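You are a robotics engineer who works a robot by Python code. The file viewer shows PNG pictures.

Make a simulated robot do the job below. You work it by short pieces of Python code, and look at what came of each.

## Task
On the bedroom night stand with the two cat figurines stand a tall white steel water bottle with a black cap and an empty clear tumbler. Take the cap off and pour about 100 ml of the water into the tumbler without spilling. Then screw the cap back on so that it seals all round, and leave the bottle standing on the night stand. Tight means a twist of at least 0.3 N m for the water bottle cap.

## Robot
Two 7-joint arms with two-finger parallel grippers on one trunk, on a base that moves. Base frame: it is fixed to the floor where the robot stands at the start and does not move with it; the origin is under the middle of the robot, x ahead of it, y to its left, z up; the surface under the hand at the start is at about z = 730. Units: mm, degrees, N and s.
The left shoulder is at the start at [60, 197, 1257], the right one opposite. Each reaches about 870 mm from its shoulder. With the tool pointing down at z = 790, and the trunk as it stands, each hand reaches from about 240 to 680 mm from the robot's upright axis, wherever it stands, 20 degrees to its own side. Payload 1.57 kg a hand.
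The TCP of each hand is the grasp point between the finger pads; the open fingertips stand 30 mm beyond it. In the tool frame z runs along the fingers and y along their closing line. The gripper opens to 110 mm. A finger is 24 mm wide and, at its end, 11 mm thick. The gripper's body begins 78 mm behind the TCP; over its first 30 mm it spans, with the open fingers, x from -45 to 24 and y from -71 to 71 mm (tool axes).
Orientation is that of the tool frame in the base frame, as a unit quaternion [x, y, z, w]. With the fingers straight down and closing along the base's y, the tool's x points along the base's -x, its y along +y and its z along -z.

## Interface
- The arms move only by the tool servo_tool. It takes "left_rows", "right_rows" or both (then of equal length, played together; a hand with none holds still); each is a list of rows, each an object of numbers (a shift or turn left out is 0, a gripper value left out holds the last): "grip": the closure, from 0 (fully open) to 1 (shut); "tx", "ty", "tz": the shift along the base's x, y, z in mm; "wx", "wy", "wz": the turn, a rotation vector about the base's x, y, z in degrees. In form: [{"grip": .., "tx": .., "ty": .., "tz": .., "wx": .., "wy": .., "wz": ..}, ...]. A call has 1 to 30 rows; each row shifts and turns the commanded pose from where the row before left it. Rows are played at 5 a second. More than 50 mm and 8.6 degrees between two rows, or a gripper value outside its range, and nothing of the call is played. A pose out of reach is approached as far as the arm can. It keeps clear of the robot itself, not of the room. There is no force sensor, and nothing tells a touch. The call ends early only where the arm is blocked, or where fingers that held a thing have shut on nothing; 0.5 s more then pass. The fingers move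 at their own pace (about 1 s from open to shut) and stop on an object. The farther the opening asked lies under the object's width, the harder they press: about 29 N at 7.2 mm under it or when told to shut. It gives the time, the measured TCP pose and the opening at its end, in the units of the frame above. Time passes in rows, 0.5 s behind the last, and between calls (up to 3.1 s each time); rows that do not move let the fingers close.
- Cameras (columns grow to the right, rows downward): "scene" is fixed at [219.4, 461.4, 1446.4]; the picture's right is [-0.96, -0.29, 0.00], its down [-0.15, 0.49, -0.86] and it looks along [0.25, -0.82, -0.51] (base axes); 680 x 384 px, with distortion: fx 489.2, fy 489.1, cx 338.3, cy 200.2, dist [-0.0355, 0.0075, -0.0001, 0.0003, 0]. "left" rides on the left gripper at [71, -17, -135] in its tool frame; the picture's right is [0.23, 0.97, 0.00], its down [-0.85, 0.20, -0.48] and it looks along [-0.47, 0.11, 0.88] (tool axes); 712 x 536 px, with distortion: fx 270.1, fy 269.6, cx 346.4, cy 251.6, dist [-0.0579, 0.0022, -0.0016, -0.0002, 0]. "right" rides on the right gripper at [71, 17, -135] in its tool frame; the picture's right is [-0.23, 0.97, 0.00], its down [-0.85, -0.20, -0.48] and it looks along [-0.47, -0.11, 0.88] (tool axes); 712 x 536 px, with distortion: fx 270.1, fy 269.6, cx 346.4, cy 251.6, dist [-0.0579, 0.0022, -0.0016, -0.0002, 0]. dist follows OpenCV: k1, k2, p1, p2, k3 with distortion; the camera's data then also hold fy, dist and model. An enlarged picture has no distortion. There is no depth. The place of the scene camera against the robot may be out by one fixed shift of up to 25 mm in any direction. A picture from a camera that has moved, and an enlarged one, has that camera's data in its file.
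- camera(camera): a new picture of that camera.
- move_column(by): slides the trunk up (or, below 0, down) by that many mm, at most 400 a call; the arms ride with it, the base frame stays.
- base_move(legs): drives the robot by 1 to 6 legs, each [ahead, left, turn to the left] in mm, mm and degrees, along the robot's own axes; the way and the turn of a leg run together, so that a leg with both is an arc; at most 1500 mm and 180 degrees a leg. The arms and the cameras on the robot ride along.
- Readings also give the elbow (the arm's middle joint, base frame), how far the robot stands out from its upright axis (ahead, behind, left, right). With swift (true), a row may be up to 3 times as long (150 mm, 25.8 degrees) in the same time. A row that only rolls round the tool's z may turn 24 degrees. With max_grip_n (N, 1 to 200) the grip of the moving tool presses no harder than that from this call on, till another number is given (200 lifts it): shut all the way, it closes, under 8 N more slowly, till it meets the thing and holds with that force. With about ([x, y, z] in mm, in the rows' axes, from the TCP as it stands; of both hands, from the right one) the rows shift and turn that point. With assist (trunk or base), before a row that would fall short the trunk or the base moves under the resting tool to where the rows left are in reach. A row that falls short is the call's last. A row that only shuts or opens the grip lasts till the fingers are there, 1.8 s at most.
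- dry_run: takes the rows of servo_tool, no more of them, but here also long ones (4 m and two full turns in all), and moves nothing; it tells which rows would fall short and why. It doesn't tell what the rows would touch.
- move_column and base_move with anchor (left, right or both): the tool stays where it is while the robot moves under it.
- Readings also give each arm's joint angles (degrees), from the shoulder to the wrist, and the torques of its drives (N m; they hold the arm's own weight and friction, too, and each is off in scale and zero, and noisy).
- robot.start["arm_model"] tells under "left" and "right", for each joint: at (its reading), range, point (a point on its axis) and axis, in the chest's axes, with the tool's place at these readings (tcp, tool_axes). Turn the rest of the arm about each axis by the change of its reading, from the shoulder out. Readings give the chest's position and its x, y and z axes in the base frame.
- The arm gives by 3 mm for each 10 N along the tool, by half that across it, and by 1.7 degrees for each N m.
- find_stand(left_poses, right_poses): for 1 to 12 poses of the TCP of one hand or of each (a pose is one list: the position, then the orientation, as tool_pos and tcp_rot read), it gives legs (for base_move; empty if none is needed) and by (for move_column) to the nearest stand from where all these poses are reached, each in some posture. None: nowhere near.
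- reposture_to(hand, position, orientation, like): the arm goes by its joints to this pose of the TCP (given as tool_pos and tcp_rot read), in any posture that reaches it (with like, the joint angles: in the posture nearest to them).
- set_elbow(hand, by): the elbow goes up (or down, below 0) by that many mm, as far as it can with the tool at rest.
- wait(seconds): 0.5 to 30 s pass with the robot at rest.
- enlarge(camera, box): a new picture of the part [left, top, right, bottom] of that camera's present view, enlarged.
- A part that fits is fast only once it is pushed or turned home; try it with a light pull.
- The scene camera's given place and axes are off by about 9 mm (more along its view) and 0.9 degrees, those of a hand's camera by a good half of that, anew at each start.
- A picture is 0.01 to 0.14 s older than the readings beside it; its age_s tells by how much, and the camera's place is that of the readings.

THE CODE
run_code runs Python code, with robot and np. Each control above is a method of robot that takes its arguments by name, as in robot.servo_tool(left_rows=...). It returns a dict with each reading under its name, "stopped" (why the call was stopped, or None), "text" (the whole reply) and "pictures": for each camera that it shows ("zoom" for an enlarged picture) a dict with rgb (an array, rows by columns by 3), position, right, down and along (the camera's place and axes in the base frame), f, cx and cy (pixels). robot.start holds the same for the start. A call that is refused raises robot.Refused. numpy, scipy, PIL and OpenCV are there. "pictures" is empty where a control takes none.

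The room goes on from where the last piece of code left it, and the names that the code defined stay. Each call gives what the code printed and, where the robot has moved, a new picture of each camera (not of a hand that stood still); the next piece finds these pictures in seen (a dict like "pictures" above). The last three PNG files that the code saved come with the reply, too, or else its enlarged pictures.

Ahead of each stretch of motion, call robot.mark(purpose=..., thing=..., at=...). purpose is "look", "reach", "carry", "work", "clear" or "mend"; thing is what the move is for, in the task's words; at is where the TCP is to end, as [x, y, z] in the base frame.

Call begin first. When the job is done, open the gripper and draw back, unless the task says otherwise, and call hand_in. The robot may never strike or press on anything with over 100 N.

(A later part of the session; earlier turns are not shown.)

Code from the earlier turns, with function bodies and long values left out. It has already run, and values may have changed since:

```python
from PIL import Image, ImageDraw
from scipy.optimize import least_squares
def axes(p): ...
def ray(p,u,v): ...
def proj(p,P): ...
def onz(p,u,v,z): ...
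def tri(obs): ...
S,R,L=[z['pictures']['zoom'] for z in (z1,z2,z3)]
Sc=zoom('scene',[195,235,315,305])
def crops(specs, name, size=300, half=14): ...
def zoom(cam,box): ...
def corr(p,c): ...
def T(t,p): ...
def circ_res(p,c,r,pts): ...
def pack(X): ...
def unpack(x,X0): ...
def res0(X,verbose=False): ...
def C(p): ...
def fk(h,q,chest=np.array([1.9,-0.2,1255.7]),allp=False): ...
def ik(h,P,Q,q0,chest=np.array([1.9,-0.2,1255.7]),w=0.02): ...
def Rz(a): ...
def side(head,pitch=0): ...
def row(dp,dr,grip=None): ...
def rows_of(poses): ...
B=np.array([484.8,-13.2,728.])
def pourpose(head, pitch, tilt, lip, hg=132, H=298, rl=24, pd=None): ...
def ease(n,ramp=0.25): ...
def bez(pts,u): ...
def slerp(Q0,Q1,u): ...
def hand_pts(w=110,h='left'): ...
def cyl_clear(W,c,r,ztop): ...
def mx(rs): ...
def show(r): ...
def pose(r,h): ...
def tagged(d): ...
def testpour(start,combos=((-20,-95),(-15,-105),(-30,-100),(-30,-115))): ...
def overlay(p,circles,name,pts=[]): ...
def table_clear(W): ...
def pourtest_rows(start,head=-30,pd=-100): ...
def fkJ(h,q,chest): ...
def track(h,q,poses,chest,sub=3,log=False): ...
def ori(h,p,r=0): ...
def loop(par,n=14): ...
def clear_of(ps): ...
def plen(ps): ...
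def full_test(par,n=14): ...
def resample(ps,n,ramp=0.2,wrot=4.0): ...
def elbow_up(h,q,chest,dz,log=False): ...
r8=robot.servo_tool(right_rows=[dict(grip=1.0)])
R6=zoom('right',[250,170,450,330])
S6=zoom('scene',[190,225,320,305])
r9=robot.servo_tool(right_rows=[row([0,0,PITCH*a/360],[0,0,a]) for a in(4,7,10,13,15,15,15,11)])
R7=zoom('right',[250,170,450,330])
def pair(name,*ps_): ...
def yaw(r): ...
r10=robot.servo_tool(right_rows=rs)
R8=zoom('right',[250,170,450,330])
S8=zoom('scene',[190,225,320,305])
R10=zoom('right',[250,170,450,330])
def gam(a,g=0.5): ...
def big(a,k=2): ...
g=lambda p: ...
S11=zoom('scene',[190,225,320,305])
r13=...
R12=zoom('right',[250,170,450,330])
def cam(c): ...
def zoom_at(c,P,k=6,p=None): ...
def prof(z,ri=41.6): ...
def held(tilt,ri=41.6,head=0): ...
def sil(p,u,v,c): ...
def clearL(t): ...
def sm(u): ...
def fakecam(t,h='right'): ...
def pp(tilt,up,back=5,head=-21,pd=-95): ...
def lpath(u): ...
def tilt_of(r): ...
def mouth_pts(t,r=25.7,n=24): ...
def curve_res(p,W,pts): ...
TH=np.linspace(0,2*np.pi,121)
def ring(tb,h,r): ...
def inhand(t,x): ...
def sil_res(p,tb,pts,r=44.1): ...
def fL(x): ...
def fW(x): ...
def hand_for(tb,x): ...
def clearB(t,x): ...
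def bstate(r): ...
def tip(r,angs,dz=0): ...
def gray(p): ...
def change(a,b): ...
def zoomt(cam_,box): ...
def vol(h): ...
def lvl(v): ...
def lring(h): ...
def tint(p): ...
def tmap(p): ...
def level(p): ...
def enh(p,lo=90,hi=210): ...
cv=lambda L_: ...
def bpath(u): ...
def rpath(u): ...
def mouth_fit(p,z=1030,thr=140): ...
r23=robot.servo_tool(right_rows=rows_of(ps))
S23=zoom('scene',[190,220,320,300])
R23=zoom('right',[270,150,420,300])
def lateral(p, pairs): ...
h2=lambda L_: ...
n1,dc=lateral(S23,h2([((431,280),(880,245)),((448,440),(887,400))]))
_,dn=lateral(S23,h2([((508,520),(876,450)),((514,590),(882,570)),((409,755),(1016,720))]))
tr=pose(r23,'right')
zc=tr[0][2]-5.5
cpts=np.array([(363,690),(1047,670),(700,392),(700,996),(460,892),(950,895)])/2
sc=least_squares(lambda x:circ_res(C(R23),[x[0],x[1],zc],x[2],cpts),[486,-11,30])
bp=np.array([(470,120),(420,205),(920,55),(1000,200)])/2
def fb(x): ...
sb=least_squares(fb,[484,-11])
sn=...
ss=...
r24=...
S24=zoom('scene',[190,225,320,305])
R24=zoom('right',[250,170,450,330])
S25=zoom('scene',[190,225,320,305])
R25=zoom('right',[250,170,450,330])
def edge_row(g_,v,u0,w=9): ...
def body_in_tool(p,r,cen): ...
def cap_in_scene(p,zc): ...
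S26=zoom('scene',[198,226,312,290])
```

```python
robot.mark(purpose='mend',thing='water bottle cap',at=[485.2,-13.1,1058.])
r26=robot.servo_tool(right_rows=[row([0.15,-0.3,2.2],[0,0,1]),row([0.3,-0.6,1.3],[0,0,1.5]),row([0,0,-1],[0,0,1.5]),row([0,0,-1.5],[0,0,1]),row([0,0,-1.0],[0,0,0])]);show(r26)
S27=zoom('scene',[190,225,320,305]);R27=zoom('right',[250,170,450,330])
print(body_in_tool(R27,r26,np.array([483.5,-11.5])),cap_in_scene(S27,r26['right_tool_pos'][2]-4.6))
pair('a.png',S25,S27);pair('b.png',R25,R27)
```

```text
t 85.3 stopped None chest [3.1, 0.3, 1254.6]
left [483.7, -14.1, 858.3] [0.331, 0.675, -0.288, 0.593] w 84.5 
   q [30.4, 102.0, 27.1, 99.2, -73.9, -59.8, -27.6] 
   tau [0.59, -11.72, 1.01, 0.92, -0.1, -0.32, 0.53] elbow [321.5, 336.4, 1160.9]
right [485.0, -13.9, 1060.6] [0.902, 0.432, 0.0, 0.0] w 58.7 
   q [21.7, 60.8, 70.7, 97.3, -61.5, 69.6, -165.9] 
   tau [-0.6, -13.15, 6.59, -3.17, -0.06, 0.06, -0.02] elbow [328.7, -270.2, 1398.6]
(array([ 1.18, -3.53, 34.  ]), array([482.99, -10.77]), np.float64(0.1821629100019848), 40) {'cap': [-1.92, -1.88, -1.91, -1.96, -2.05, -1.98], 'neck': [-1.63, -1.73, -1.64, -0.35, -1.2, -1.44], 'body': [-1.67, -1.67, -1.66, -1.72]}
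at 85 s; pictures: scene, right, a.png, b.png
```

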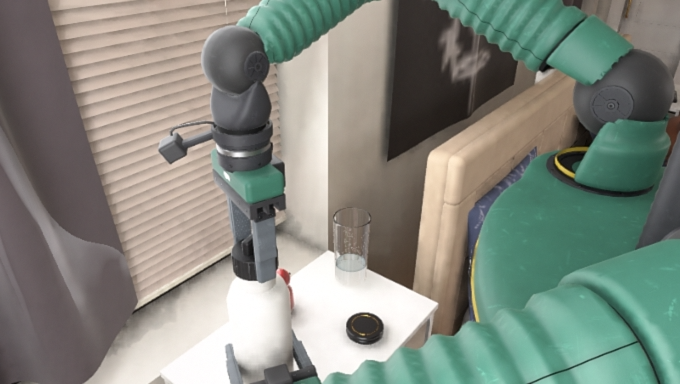

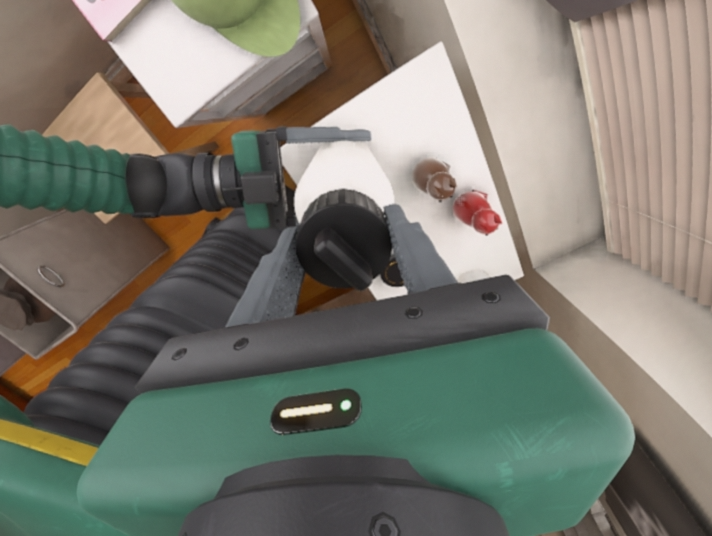

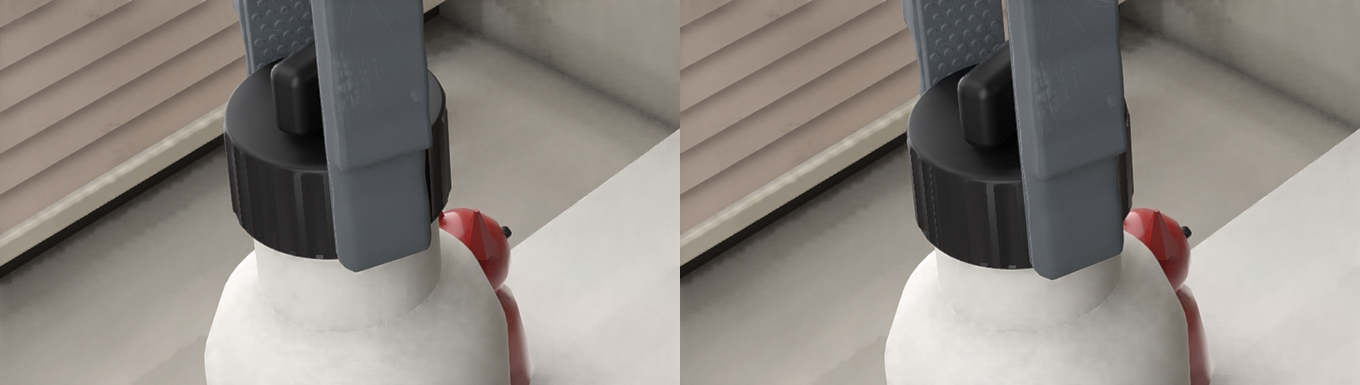

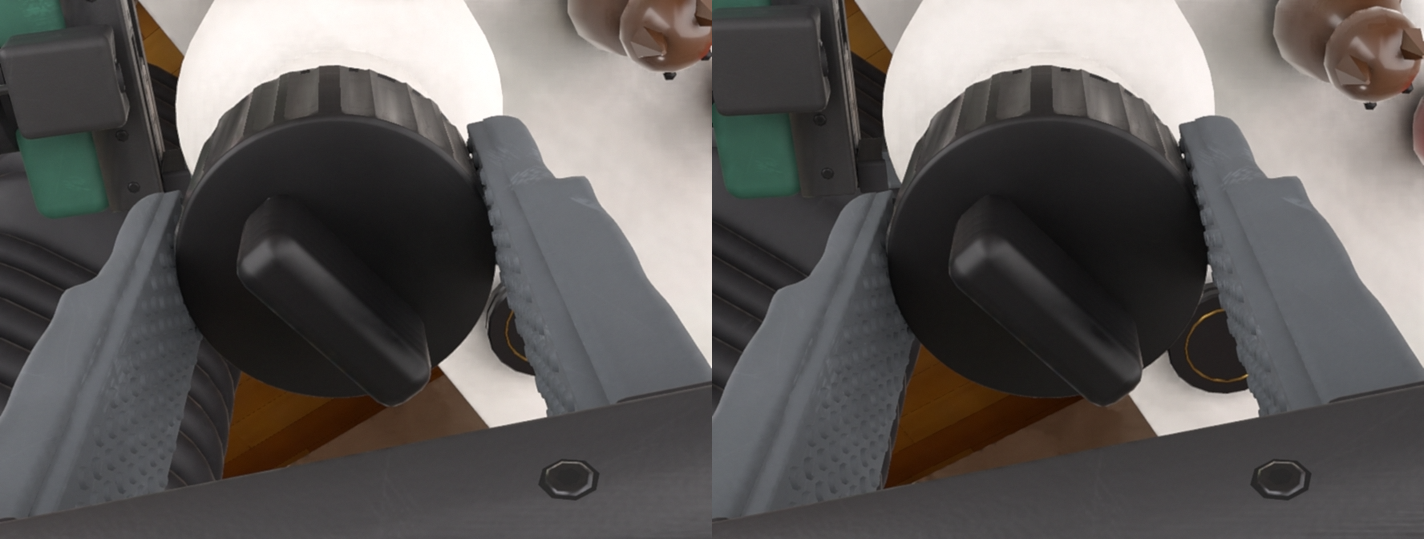

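```python
robot.mark(purpose='carry',thing='water bottle cap',at=[485.,-13.5,1042.])
r27=robot.servo_tool(right_rows=[row([0,0.3*a,-19.5*a],[0,0,0]) for a in(0.15,0.23,0.23,0.18,0.13,0.08)]);show(r27)
S28=zoom('scene',[190,225,320,305]);R28=zoom('right',[250,170,450,330])
pair('a.png',S8,S28);pair('b.png',R8,R28)
```

```text
t 86.9 stopped None chest [3.0, 0.4, 1254.6]
left [484.9, -13.3, 858.6] [0.33, 0.675, -0.288, 0.594] w 84.5 
   q [30.5, 102.1, 27.0, 99.1, -74.0, -59.8, -27.5] 
   tau [-0.3, -11.19, 1.1, 0.61, -0.03, -0.2, 0.42] elbow [321.5, 336.4, 1160.9]
right [485.2, -11.7, 1040.5] [0.902, 0.433, -0.002, 0.004] w 58.7 
   q [20.6, 62.2, 68.6, 97.5, -63.1, 67.9, -165.1] 
   tau [-0.47, -12.86, 6.93, -3.14, 0.06, -0.39, -0.01] elbow [334.6, -264.0, 1388.0]
at 87 s; pictures: scene, right, a.png, b.png
```

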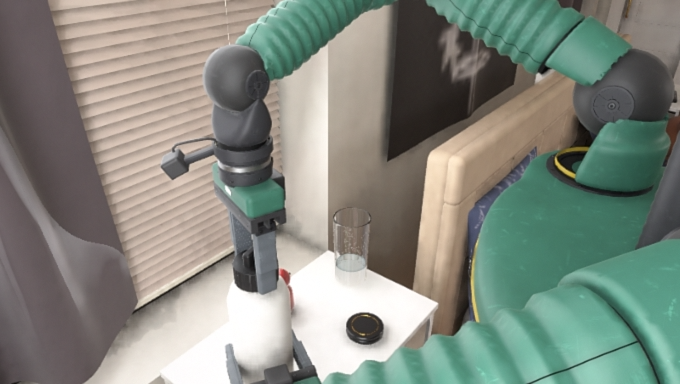

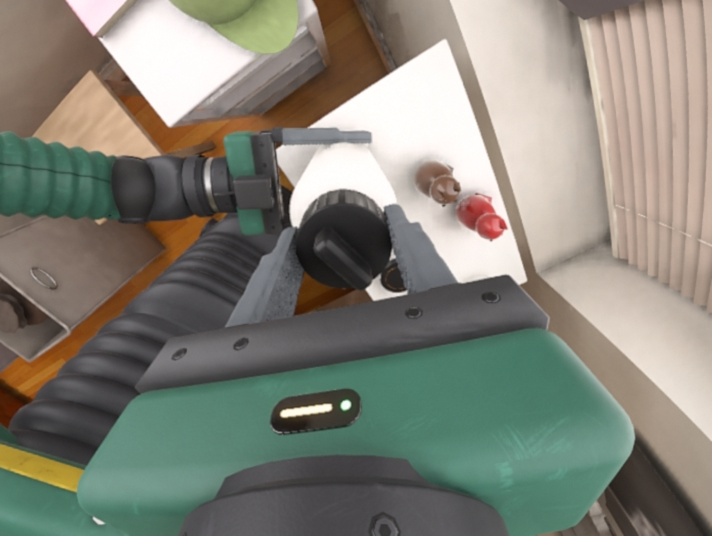

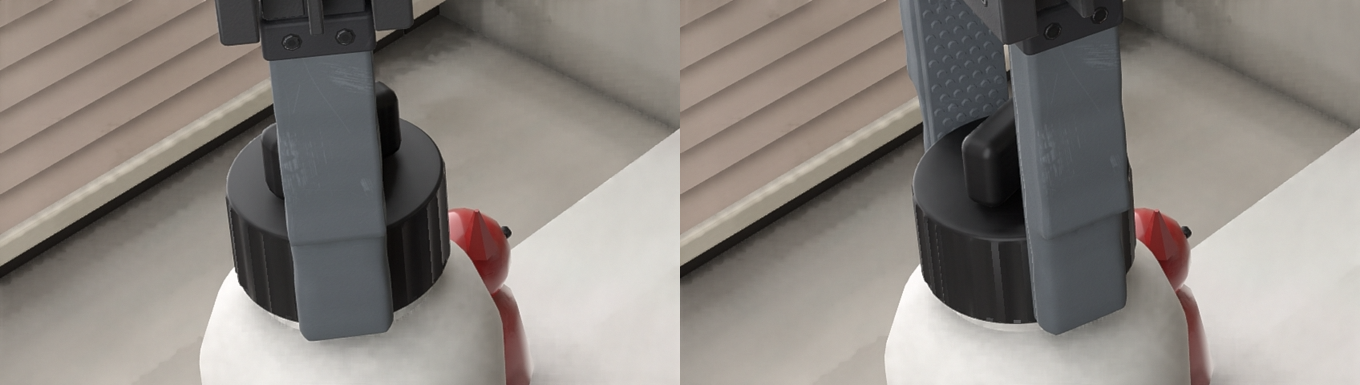

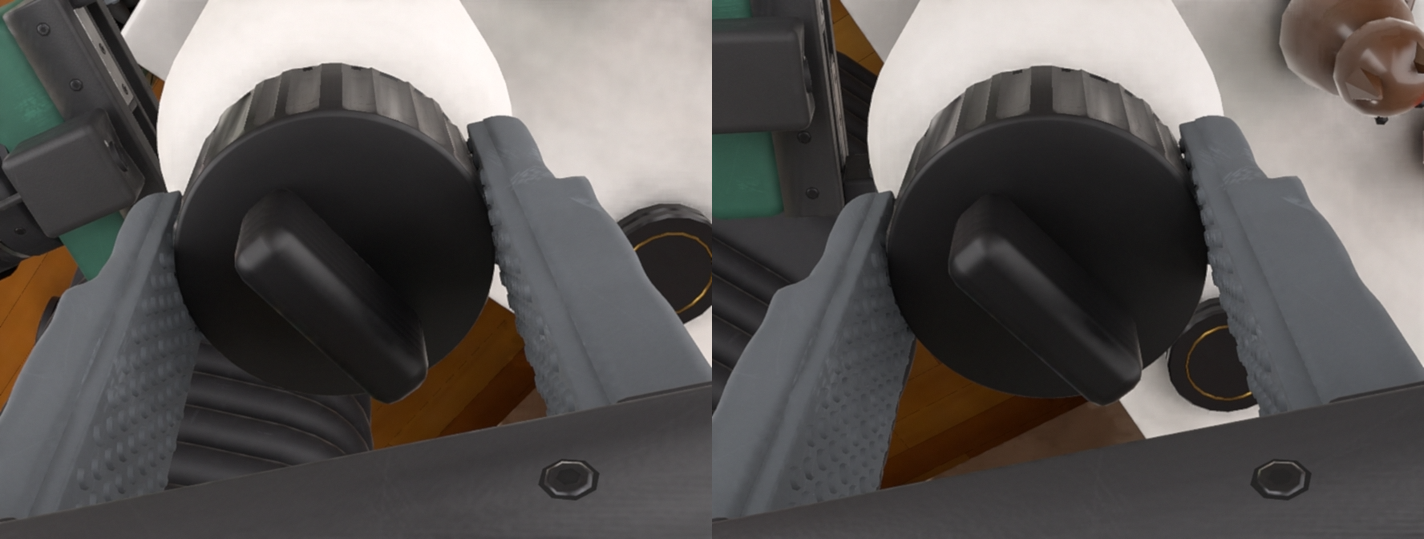

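```python
robot.mark(purpose='work',thing='water bottle cap',at=[485.,-12.,1037.])
angs=[4,8,14]+[19]*10+[14,8]
rs=[row([0,0,-3.5*a/360-(0.7 if i<2 else 0)],[0,0,-a]) for i,a in enumerate(angs)]
d=robot.dry_run(right_rows=rs)['text'];assert 'every row' in d
rp=robot.servo_tool(right_rows=rs);show(rp);turned=sum(angs)
def st(r): print('turned',turned,'yaw %.1f'%yaw(r),'z',r['right_tool_pos'][2],'w',r['right_gripper_width'],'q7',r['right_joint angles'][6],'tau',r['right_joint torques'],'left',r['left_joint torques'],r['stopped'])
st(rp)
S29=zoom('scene',[190,225,320,305]);R29=zoom('right',[250,170,450,330])
pair('a.png',S28,S29);pair('b.png',R28,R29)
```

```text
t 90.2 stopped None chest [2.4, 0.8, 1257.6]
left [484.7, -13.2, 858.6] [0.33, 0.676, -0.288, 0.593] w 84.4 
   q [30.3, 102.2, 27.0, 98.8, -74.1, -59.7, -27.3] 
   tau [-0.19, -10.91, 0.97, 0.79, -0.23, -0.31, 0.37] elbow [323.1, 334.3, 1161.3]
right [483.8, -11.7, 1038.7] [0.063, 0.998, 0.0, 0.002] w 58.7 
   q [-5.3, 40.2, 24.5, 98.3, -22.0, 46.0, 47.3] 
   tau [-0.07, -13.49, 1.64, -4.19, -0.11, -0.27, 0.09] elbow [283.4, -161.4, 1472.0]
turned 238 yaw -7.2 z 1038.7 w 58.7 q7 47.3 tau [-0.07, -13.49, 1.64, -4.19, -0.11, -0.27, 0.09] left [-0.19, -10.91, 0.97, 0.79, -0.23, -0.31, 0.37] None
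at 90 s; pictures: scene, right, a.png, b.png
```

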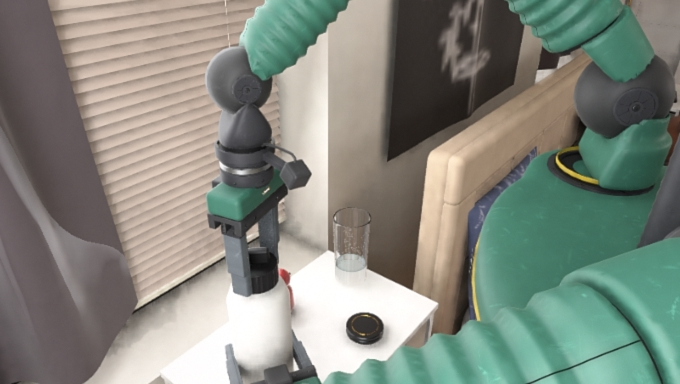

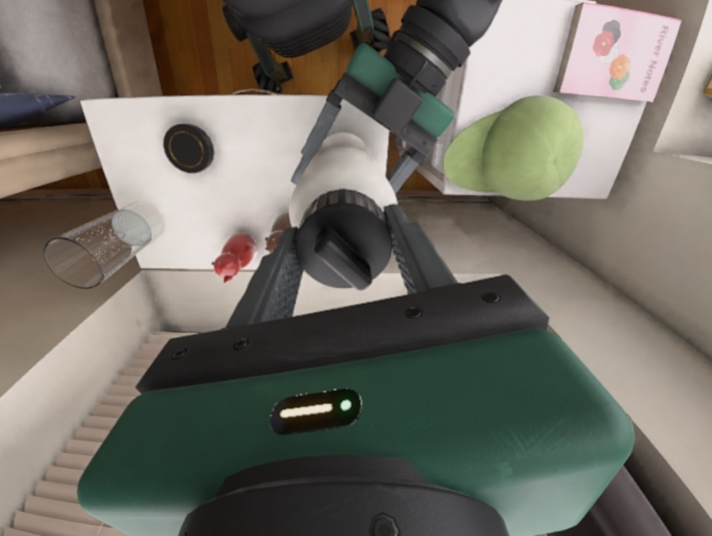

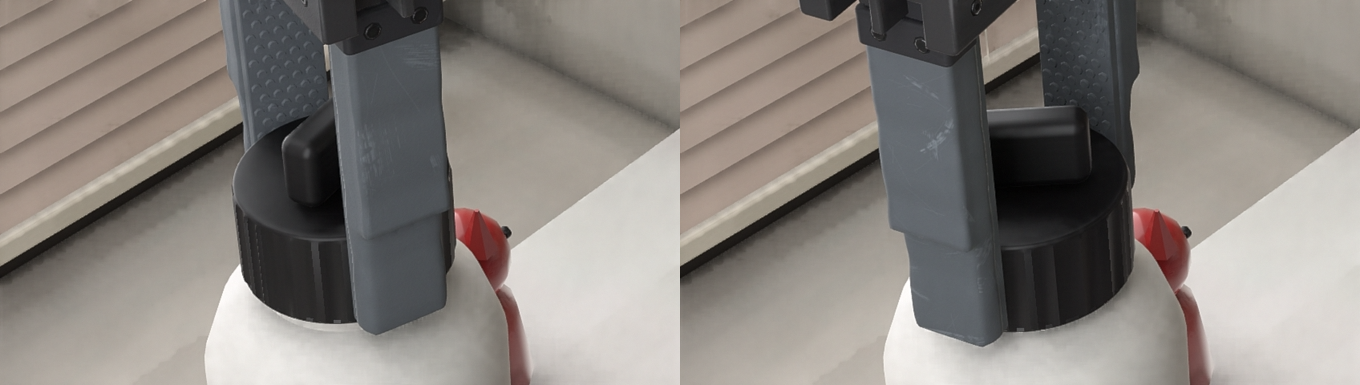

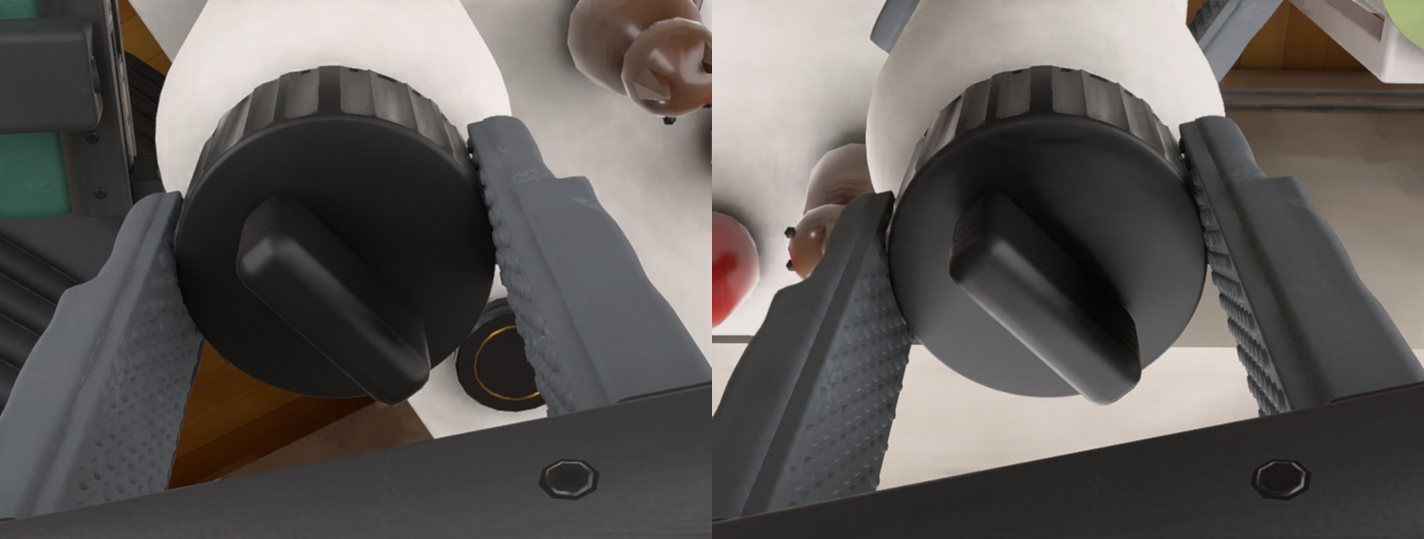

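```python
for i in range(12):
    tq=rp['right_joint torques'][6]
    if tq>0.7 or rp['right_joint angles'][6]>160 or rp['stopped']: break
    angs=[8,14,14,10,6] if i==0 else ([6,8,6] if tq<0.2 else [4,4])
    rp=robot.servo_tool(right_rows=[row([0,0,-4.0*a/360],[0,0,-a]) for a in angs]);turned+=sum(angs);st(rp)
show(rp)
S30=zoom('scene',[190,225,320,305]);R30=zoom('right',[250,170,450,330])
pair('a.png',S6,S30);pair('b.png',R29,R30)
```

```text
turned 290 yaw -56.7 z 1038.7 w 58.6 q7 89.5 tau [-0.38, -13.19, 1.47, -5.55, 1.28, -0.64, 1.26] left [-0.64, -10.98, 1.8, 1.37, 0.49, -0.14, 0.35] None
t 91.6 stopped None chest [2.2, 0.3, 1255.8]
left [483.4, -12.6, 858.7] [0.34, 0.671, -0.301, 0.587] w 84.9 
   q [30.0, 101.2, 26.3, 98.2, -76.5, -59.3, -24.3] 
   tau [-0.64, -10.98, 1.8, 1.37, 0.49, -0.14, 0.35] elbow [326.3, 334.8, 1162.7]
right [483.6, -11.7, 1038.7] [0.475, 0.88, -0.002, -0.001] w 58.6 
   q [-13.2, 38.8, 13.9, 97.6, -12.3, 45.1, 89.5] 
   tau [-0.38, -13.19, 1.47, -5.55, 1.28, -0.64, 1.26] elbow [273.7, -140.0, 1475.7]
at 92 s; pictures: scene, right, a.png, b.png
```

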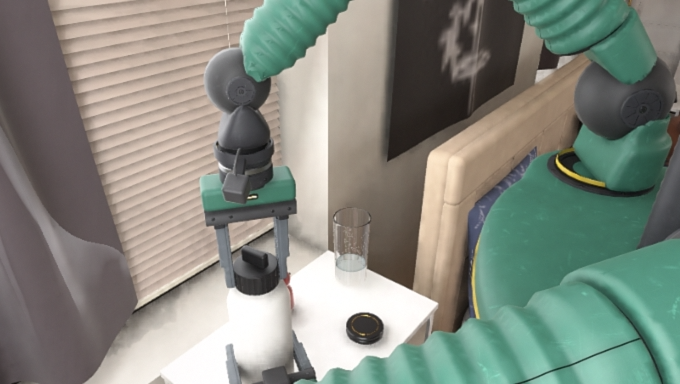

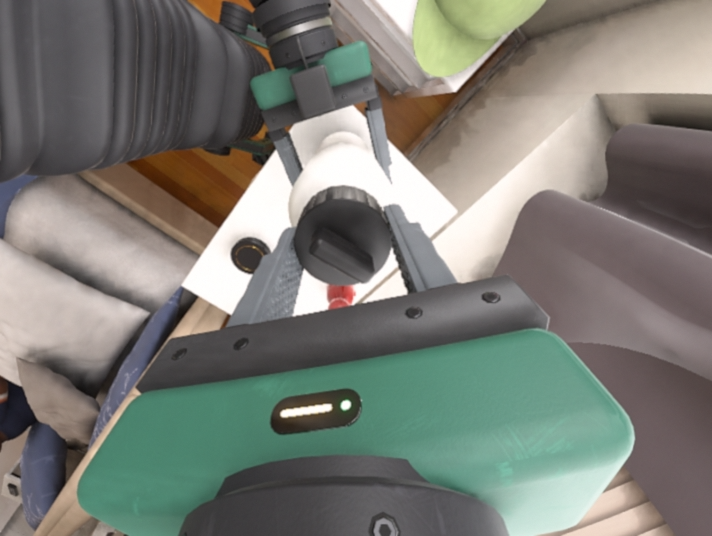

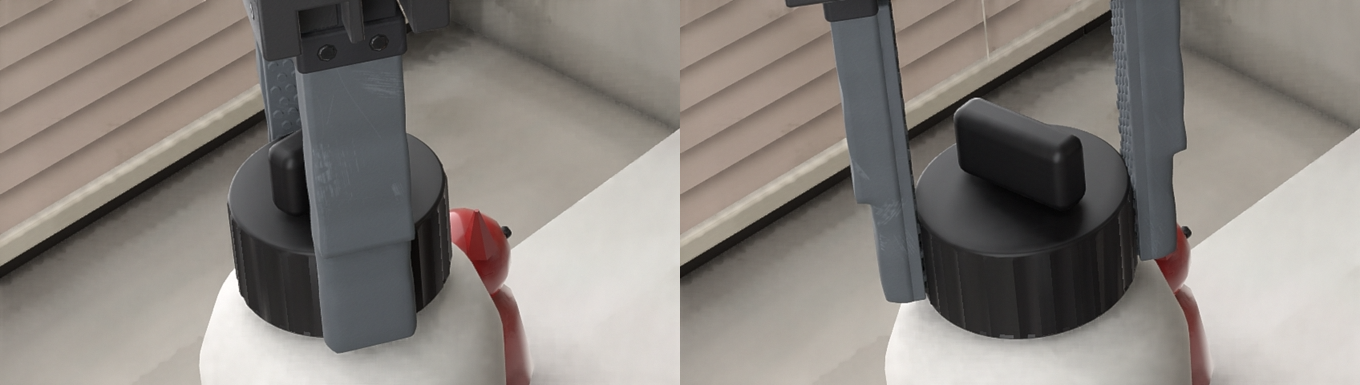

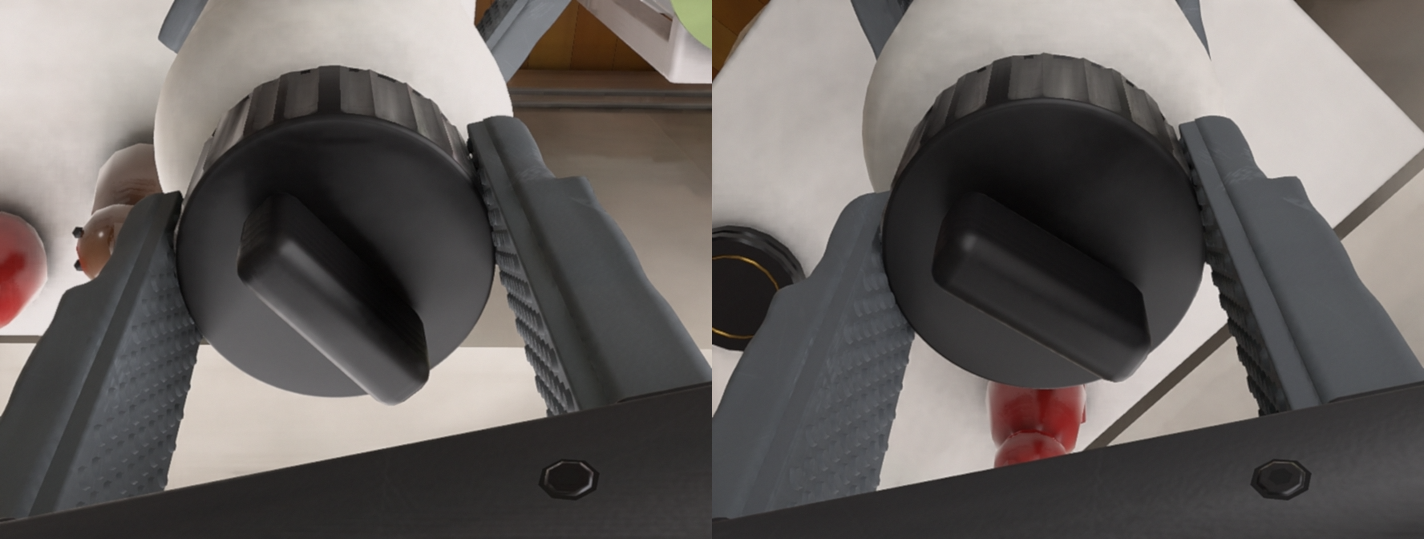

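```python
robot.mark(purpose='clear',thing='water bottle cap',at=[440.,-90.,1170.])
r30=robot.servo_tool(right_rows=[dict(grip=0.0)]);show(r30)
robot.mark(purpose='clear',thing='water bottle',at=[405.,89.,890.])
r31=robot.servo_tool(left_rows=[dict(grip=0.0)]*4,right_rows=[row([0,0,a],[0,0,0]) for a in(8,16,20,16)]);show(r31)
CL=pose(r31,'left');CR=pose(r31,'right');zh=CL[1].apply([0,0,1])*[1,1,0];zh/=np.linalg.norm(zh)
us_=ease(10,0.35)
pl=[(bez([CL[0],CL[0]-zh*80+[0,0,8],CL[0]-zh*130+[0,0,32]],u),CL[1]) for u in us_]
pr=[(bez([CR[0],CR[0]+[0,0,45],[440,-90,1170]],u),CR[1]) for u in us_]
d=robot.dry_run(left_rows=rows_of(pl),right_rows=rows_of(pr))['text'];print(d)
if 'every row' in d and r31['left_gripper_width']>107:
    r32=robot.servo_tool(left_rows=rows_of(pl),right_rows=rows_of(pr));show(r32)
S31=zoom('scene',[195,235,315,305]);S32=zoom('scene',[150,190,450,384]);L32=zoom_at('left',[450,-386,790],4)
pair('a.png',Sc,S31);pair('b.png',S,S32);Image.fromarray(big(L32['rgb'])).save('c.png')
```

```text
t 92.9 stopped None chest [2.6, 0.1, 1255.8]
left [484.4, -13.4, 858.0] [0.33, 0.676, -0.289, 0.592] w 84.9 
   q [30.5, 102.0, 27.0, 99.3, -73.9, -59.7, -27.5] 
   tau [0.61, -11.53, 1.51, 0.08, -0.03, -0.64, 0.23] elbow [323.7, 335.3, 1158.1]
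right [484.4, -12.6, 1035.6] [0.491, 0.871, -0.002, -0.001] w 110.0 
   q [-13.7, 38.9, 13.3, 97.6, -11.9, 45.0, 91.4] 
   tau [0.05, -14.15, 1.14, -4.64, -0.05, -0.08, -0.04] elbow [271.2, -138.4, 1476.5]
t 94.2 stopped None chest [2.3, 0.7, 1255.0]
left [485.5, -12.5, 854.9] [0.33, 0.677, -0.289, 0.591] w 109.9 
   q [30.3, 102.3, 27.0, 98.7, -74.1, -59.7, -27.1] 
   tau [-0.05, -12.92, 2.81, 0.75, -0.47, -0.98, 0.09] elbow [324.0, 331.8, 1160.2]
right [483.6, -13.2, 1096.6] [0.491, 0.871, -0.002, -0.001] w 110.0 
   q [-12.8, 32.4, 14.3, 95.9, -9.6, 53.0, 89.6] 
   tau [-0.87, -13.34, 1.05, -5.65, -0.09, 0.11, 0.05] elbow [249.4, -146.1, 1500.1]
every row is in reach
t 97.5 stopped None chest [2.1, 0.2, 1255.9]
left [405.7, 86.4, 886.5] [0.326, 0.677, -0.29, 0.593] w 109.9 
   q [43.8, 93.8, 13.7, 113.9, -85.9, -68.4, -28.0] 
   tau [-0.18, -12.54, 1.54, 1.7, -0.5, -0.93, 0.07] elbow [289.4, 403.5, 1200.9]
right [441.9, -88.5, 1169.2] [0.491, 0.871, -0.002, -0.001] w 110.0 
   q [-3.7, 15.1, 13.9, 107.1, -4.3, 58.4, 78.3] 
   tau [-0.42, -10.47, 0.65, -5.72, -0.02, 0.04, 0.01] elbow [171.6, -180.2, 1546.4]
at 98 s; pictures: scene, right, left, a.png, b.png, c.png
```

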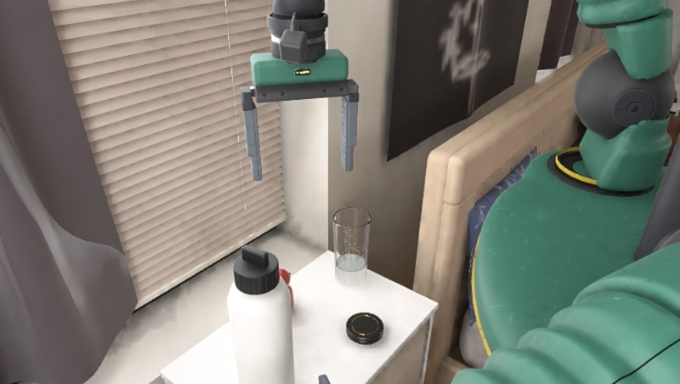

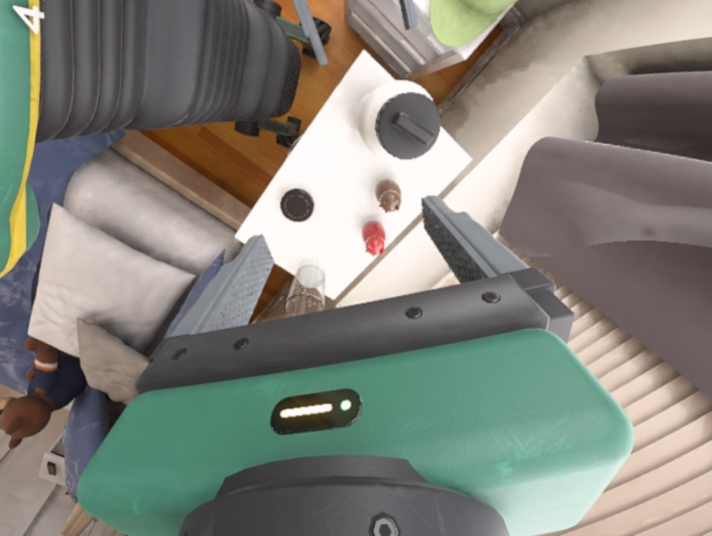

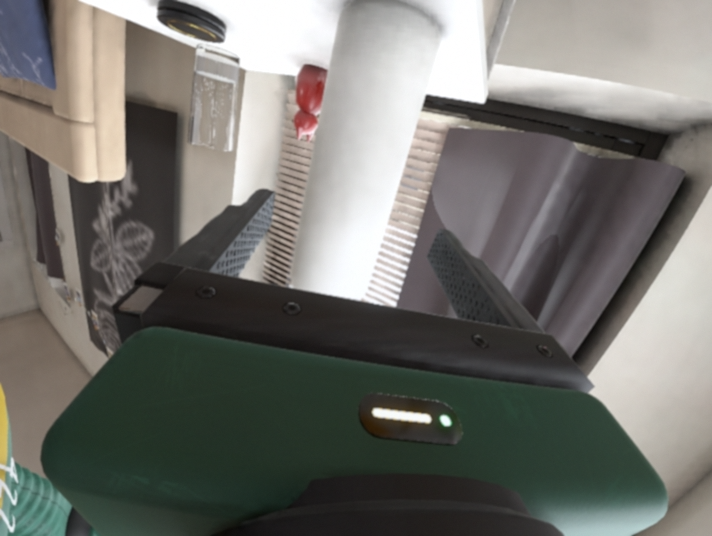

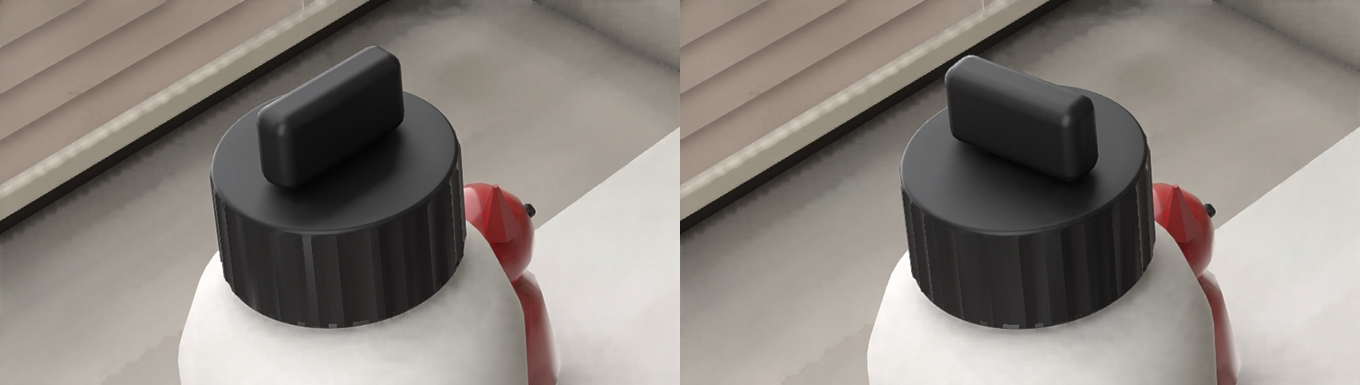

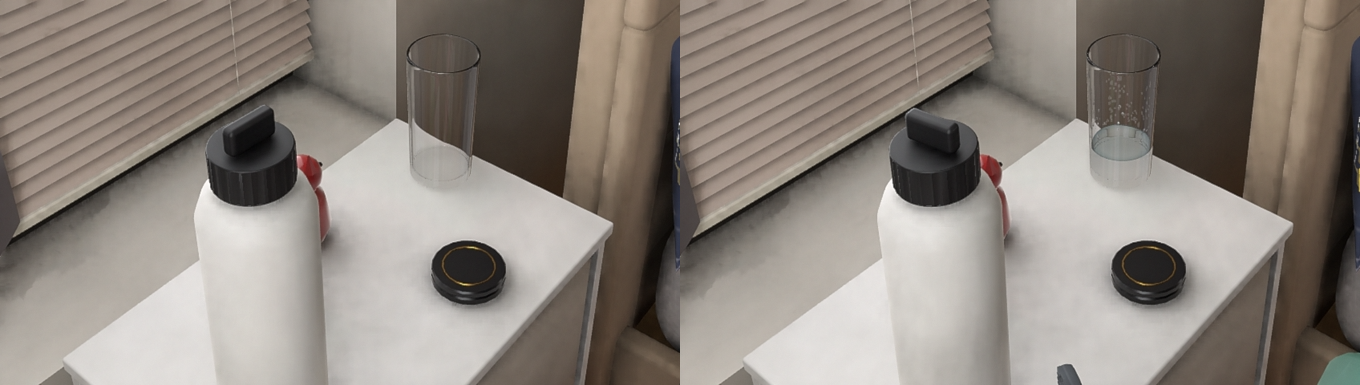

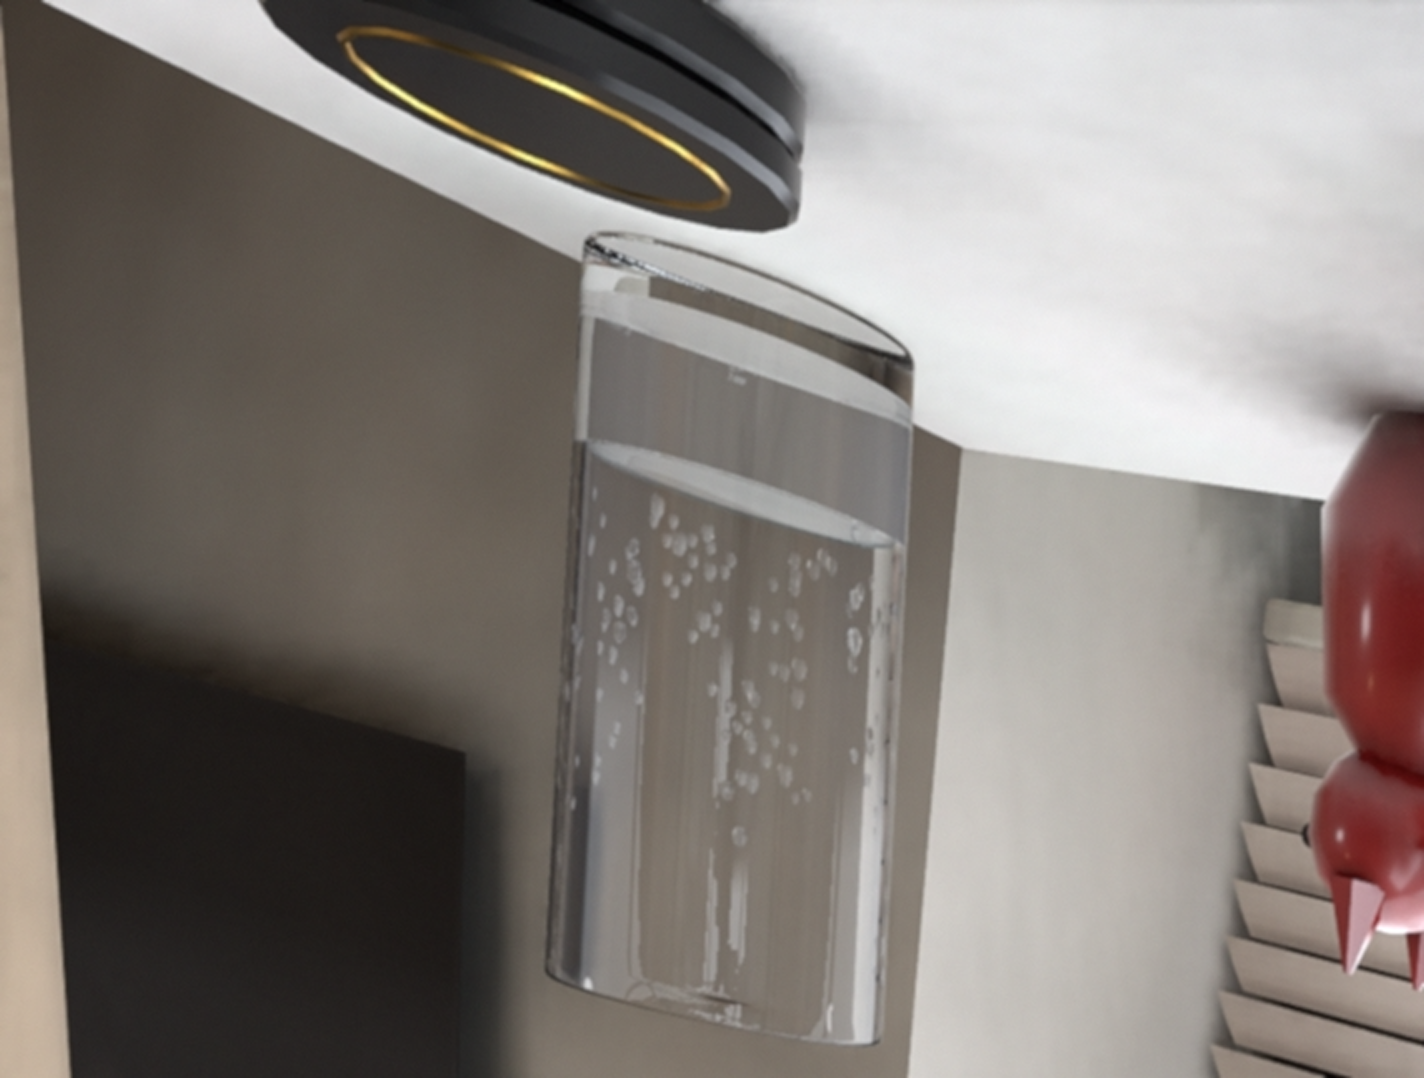

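Request:
hand_in()

```text
Handed in.
```

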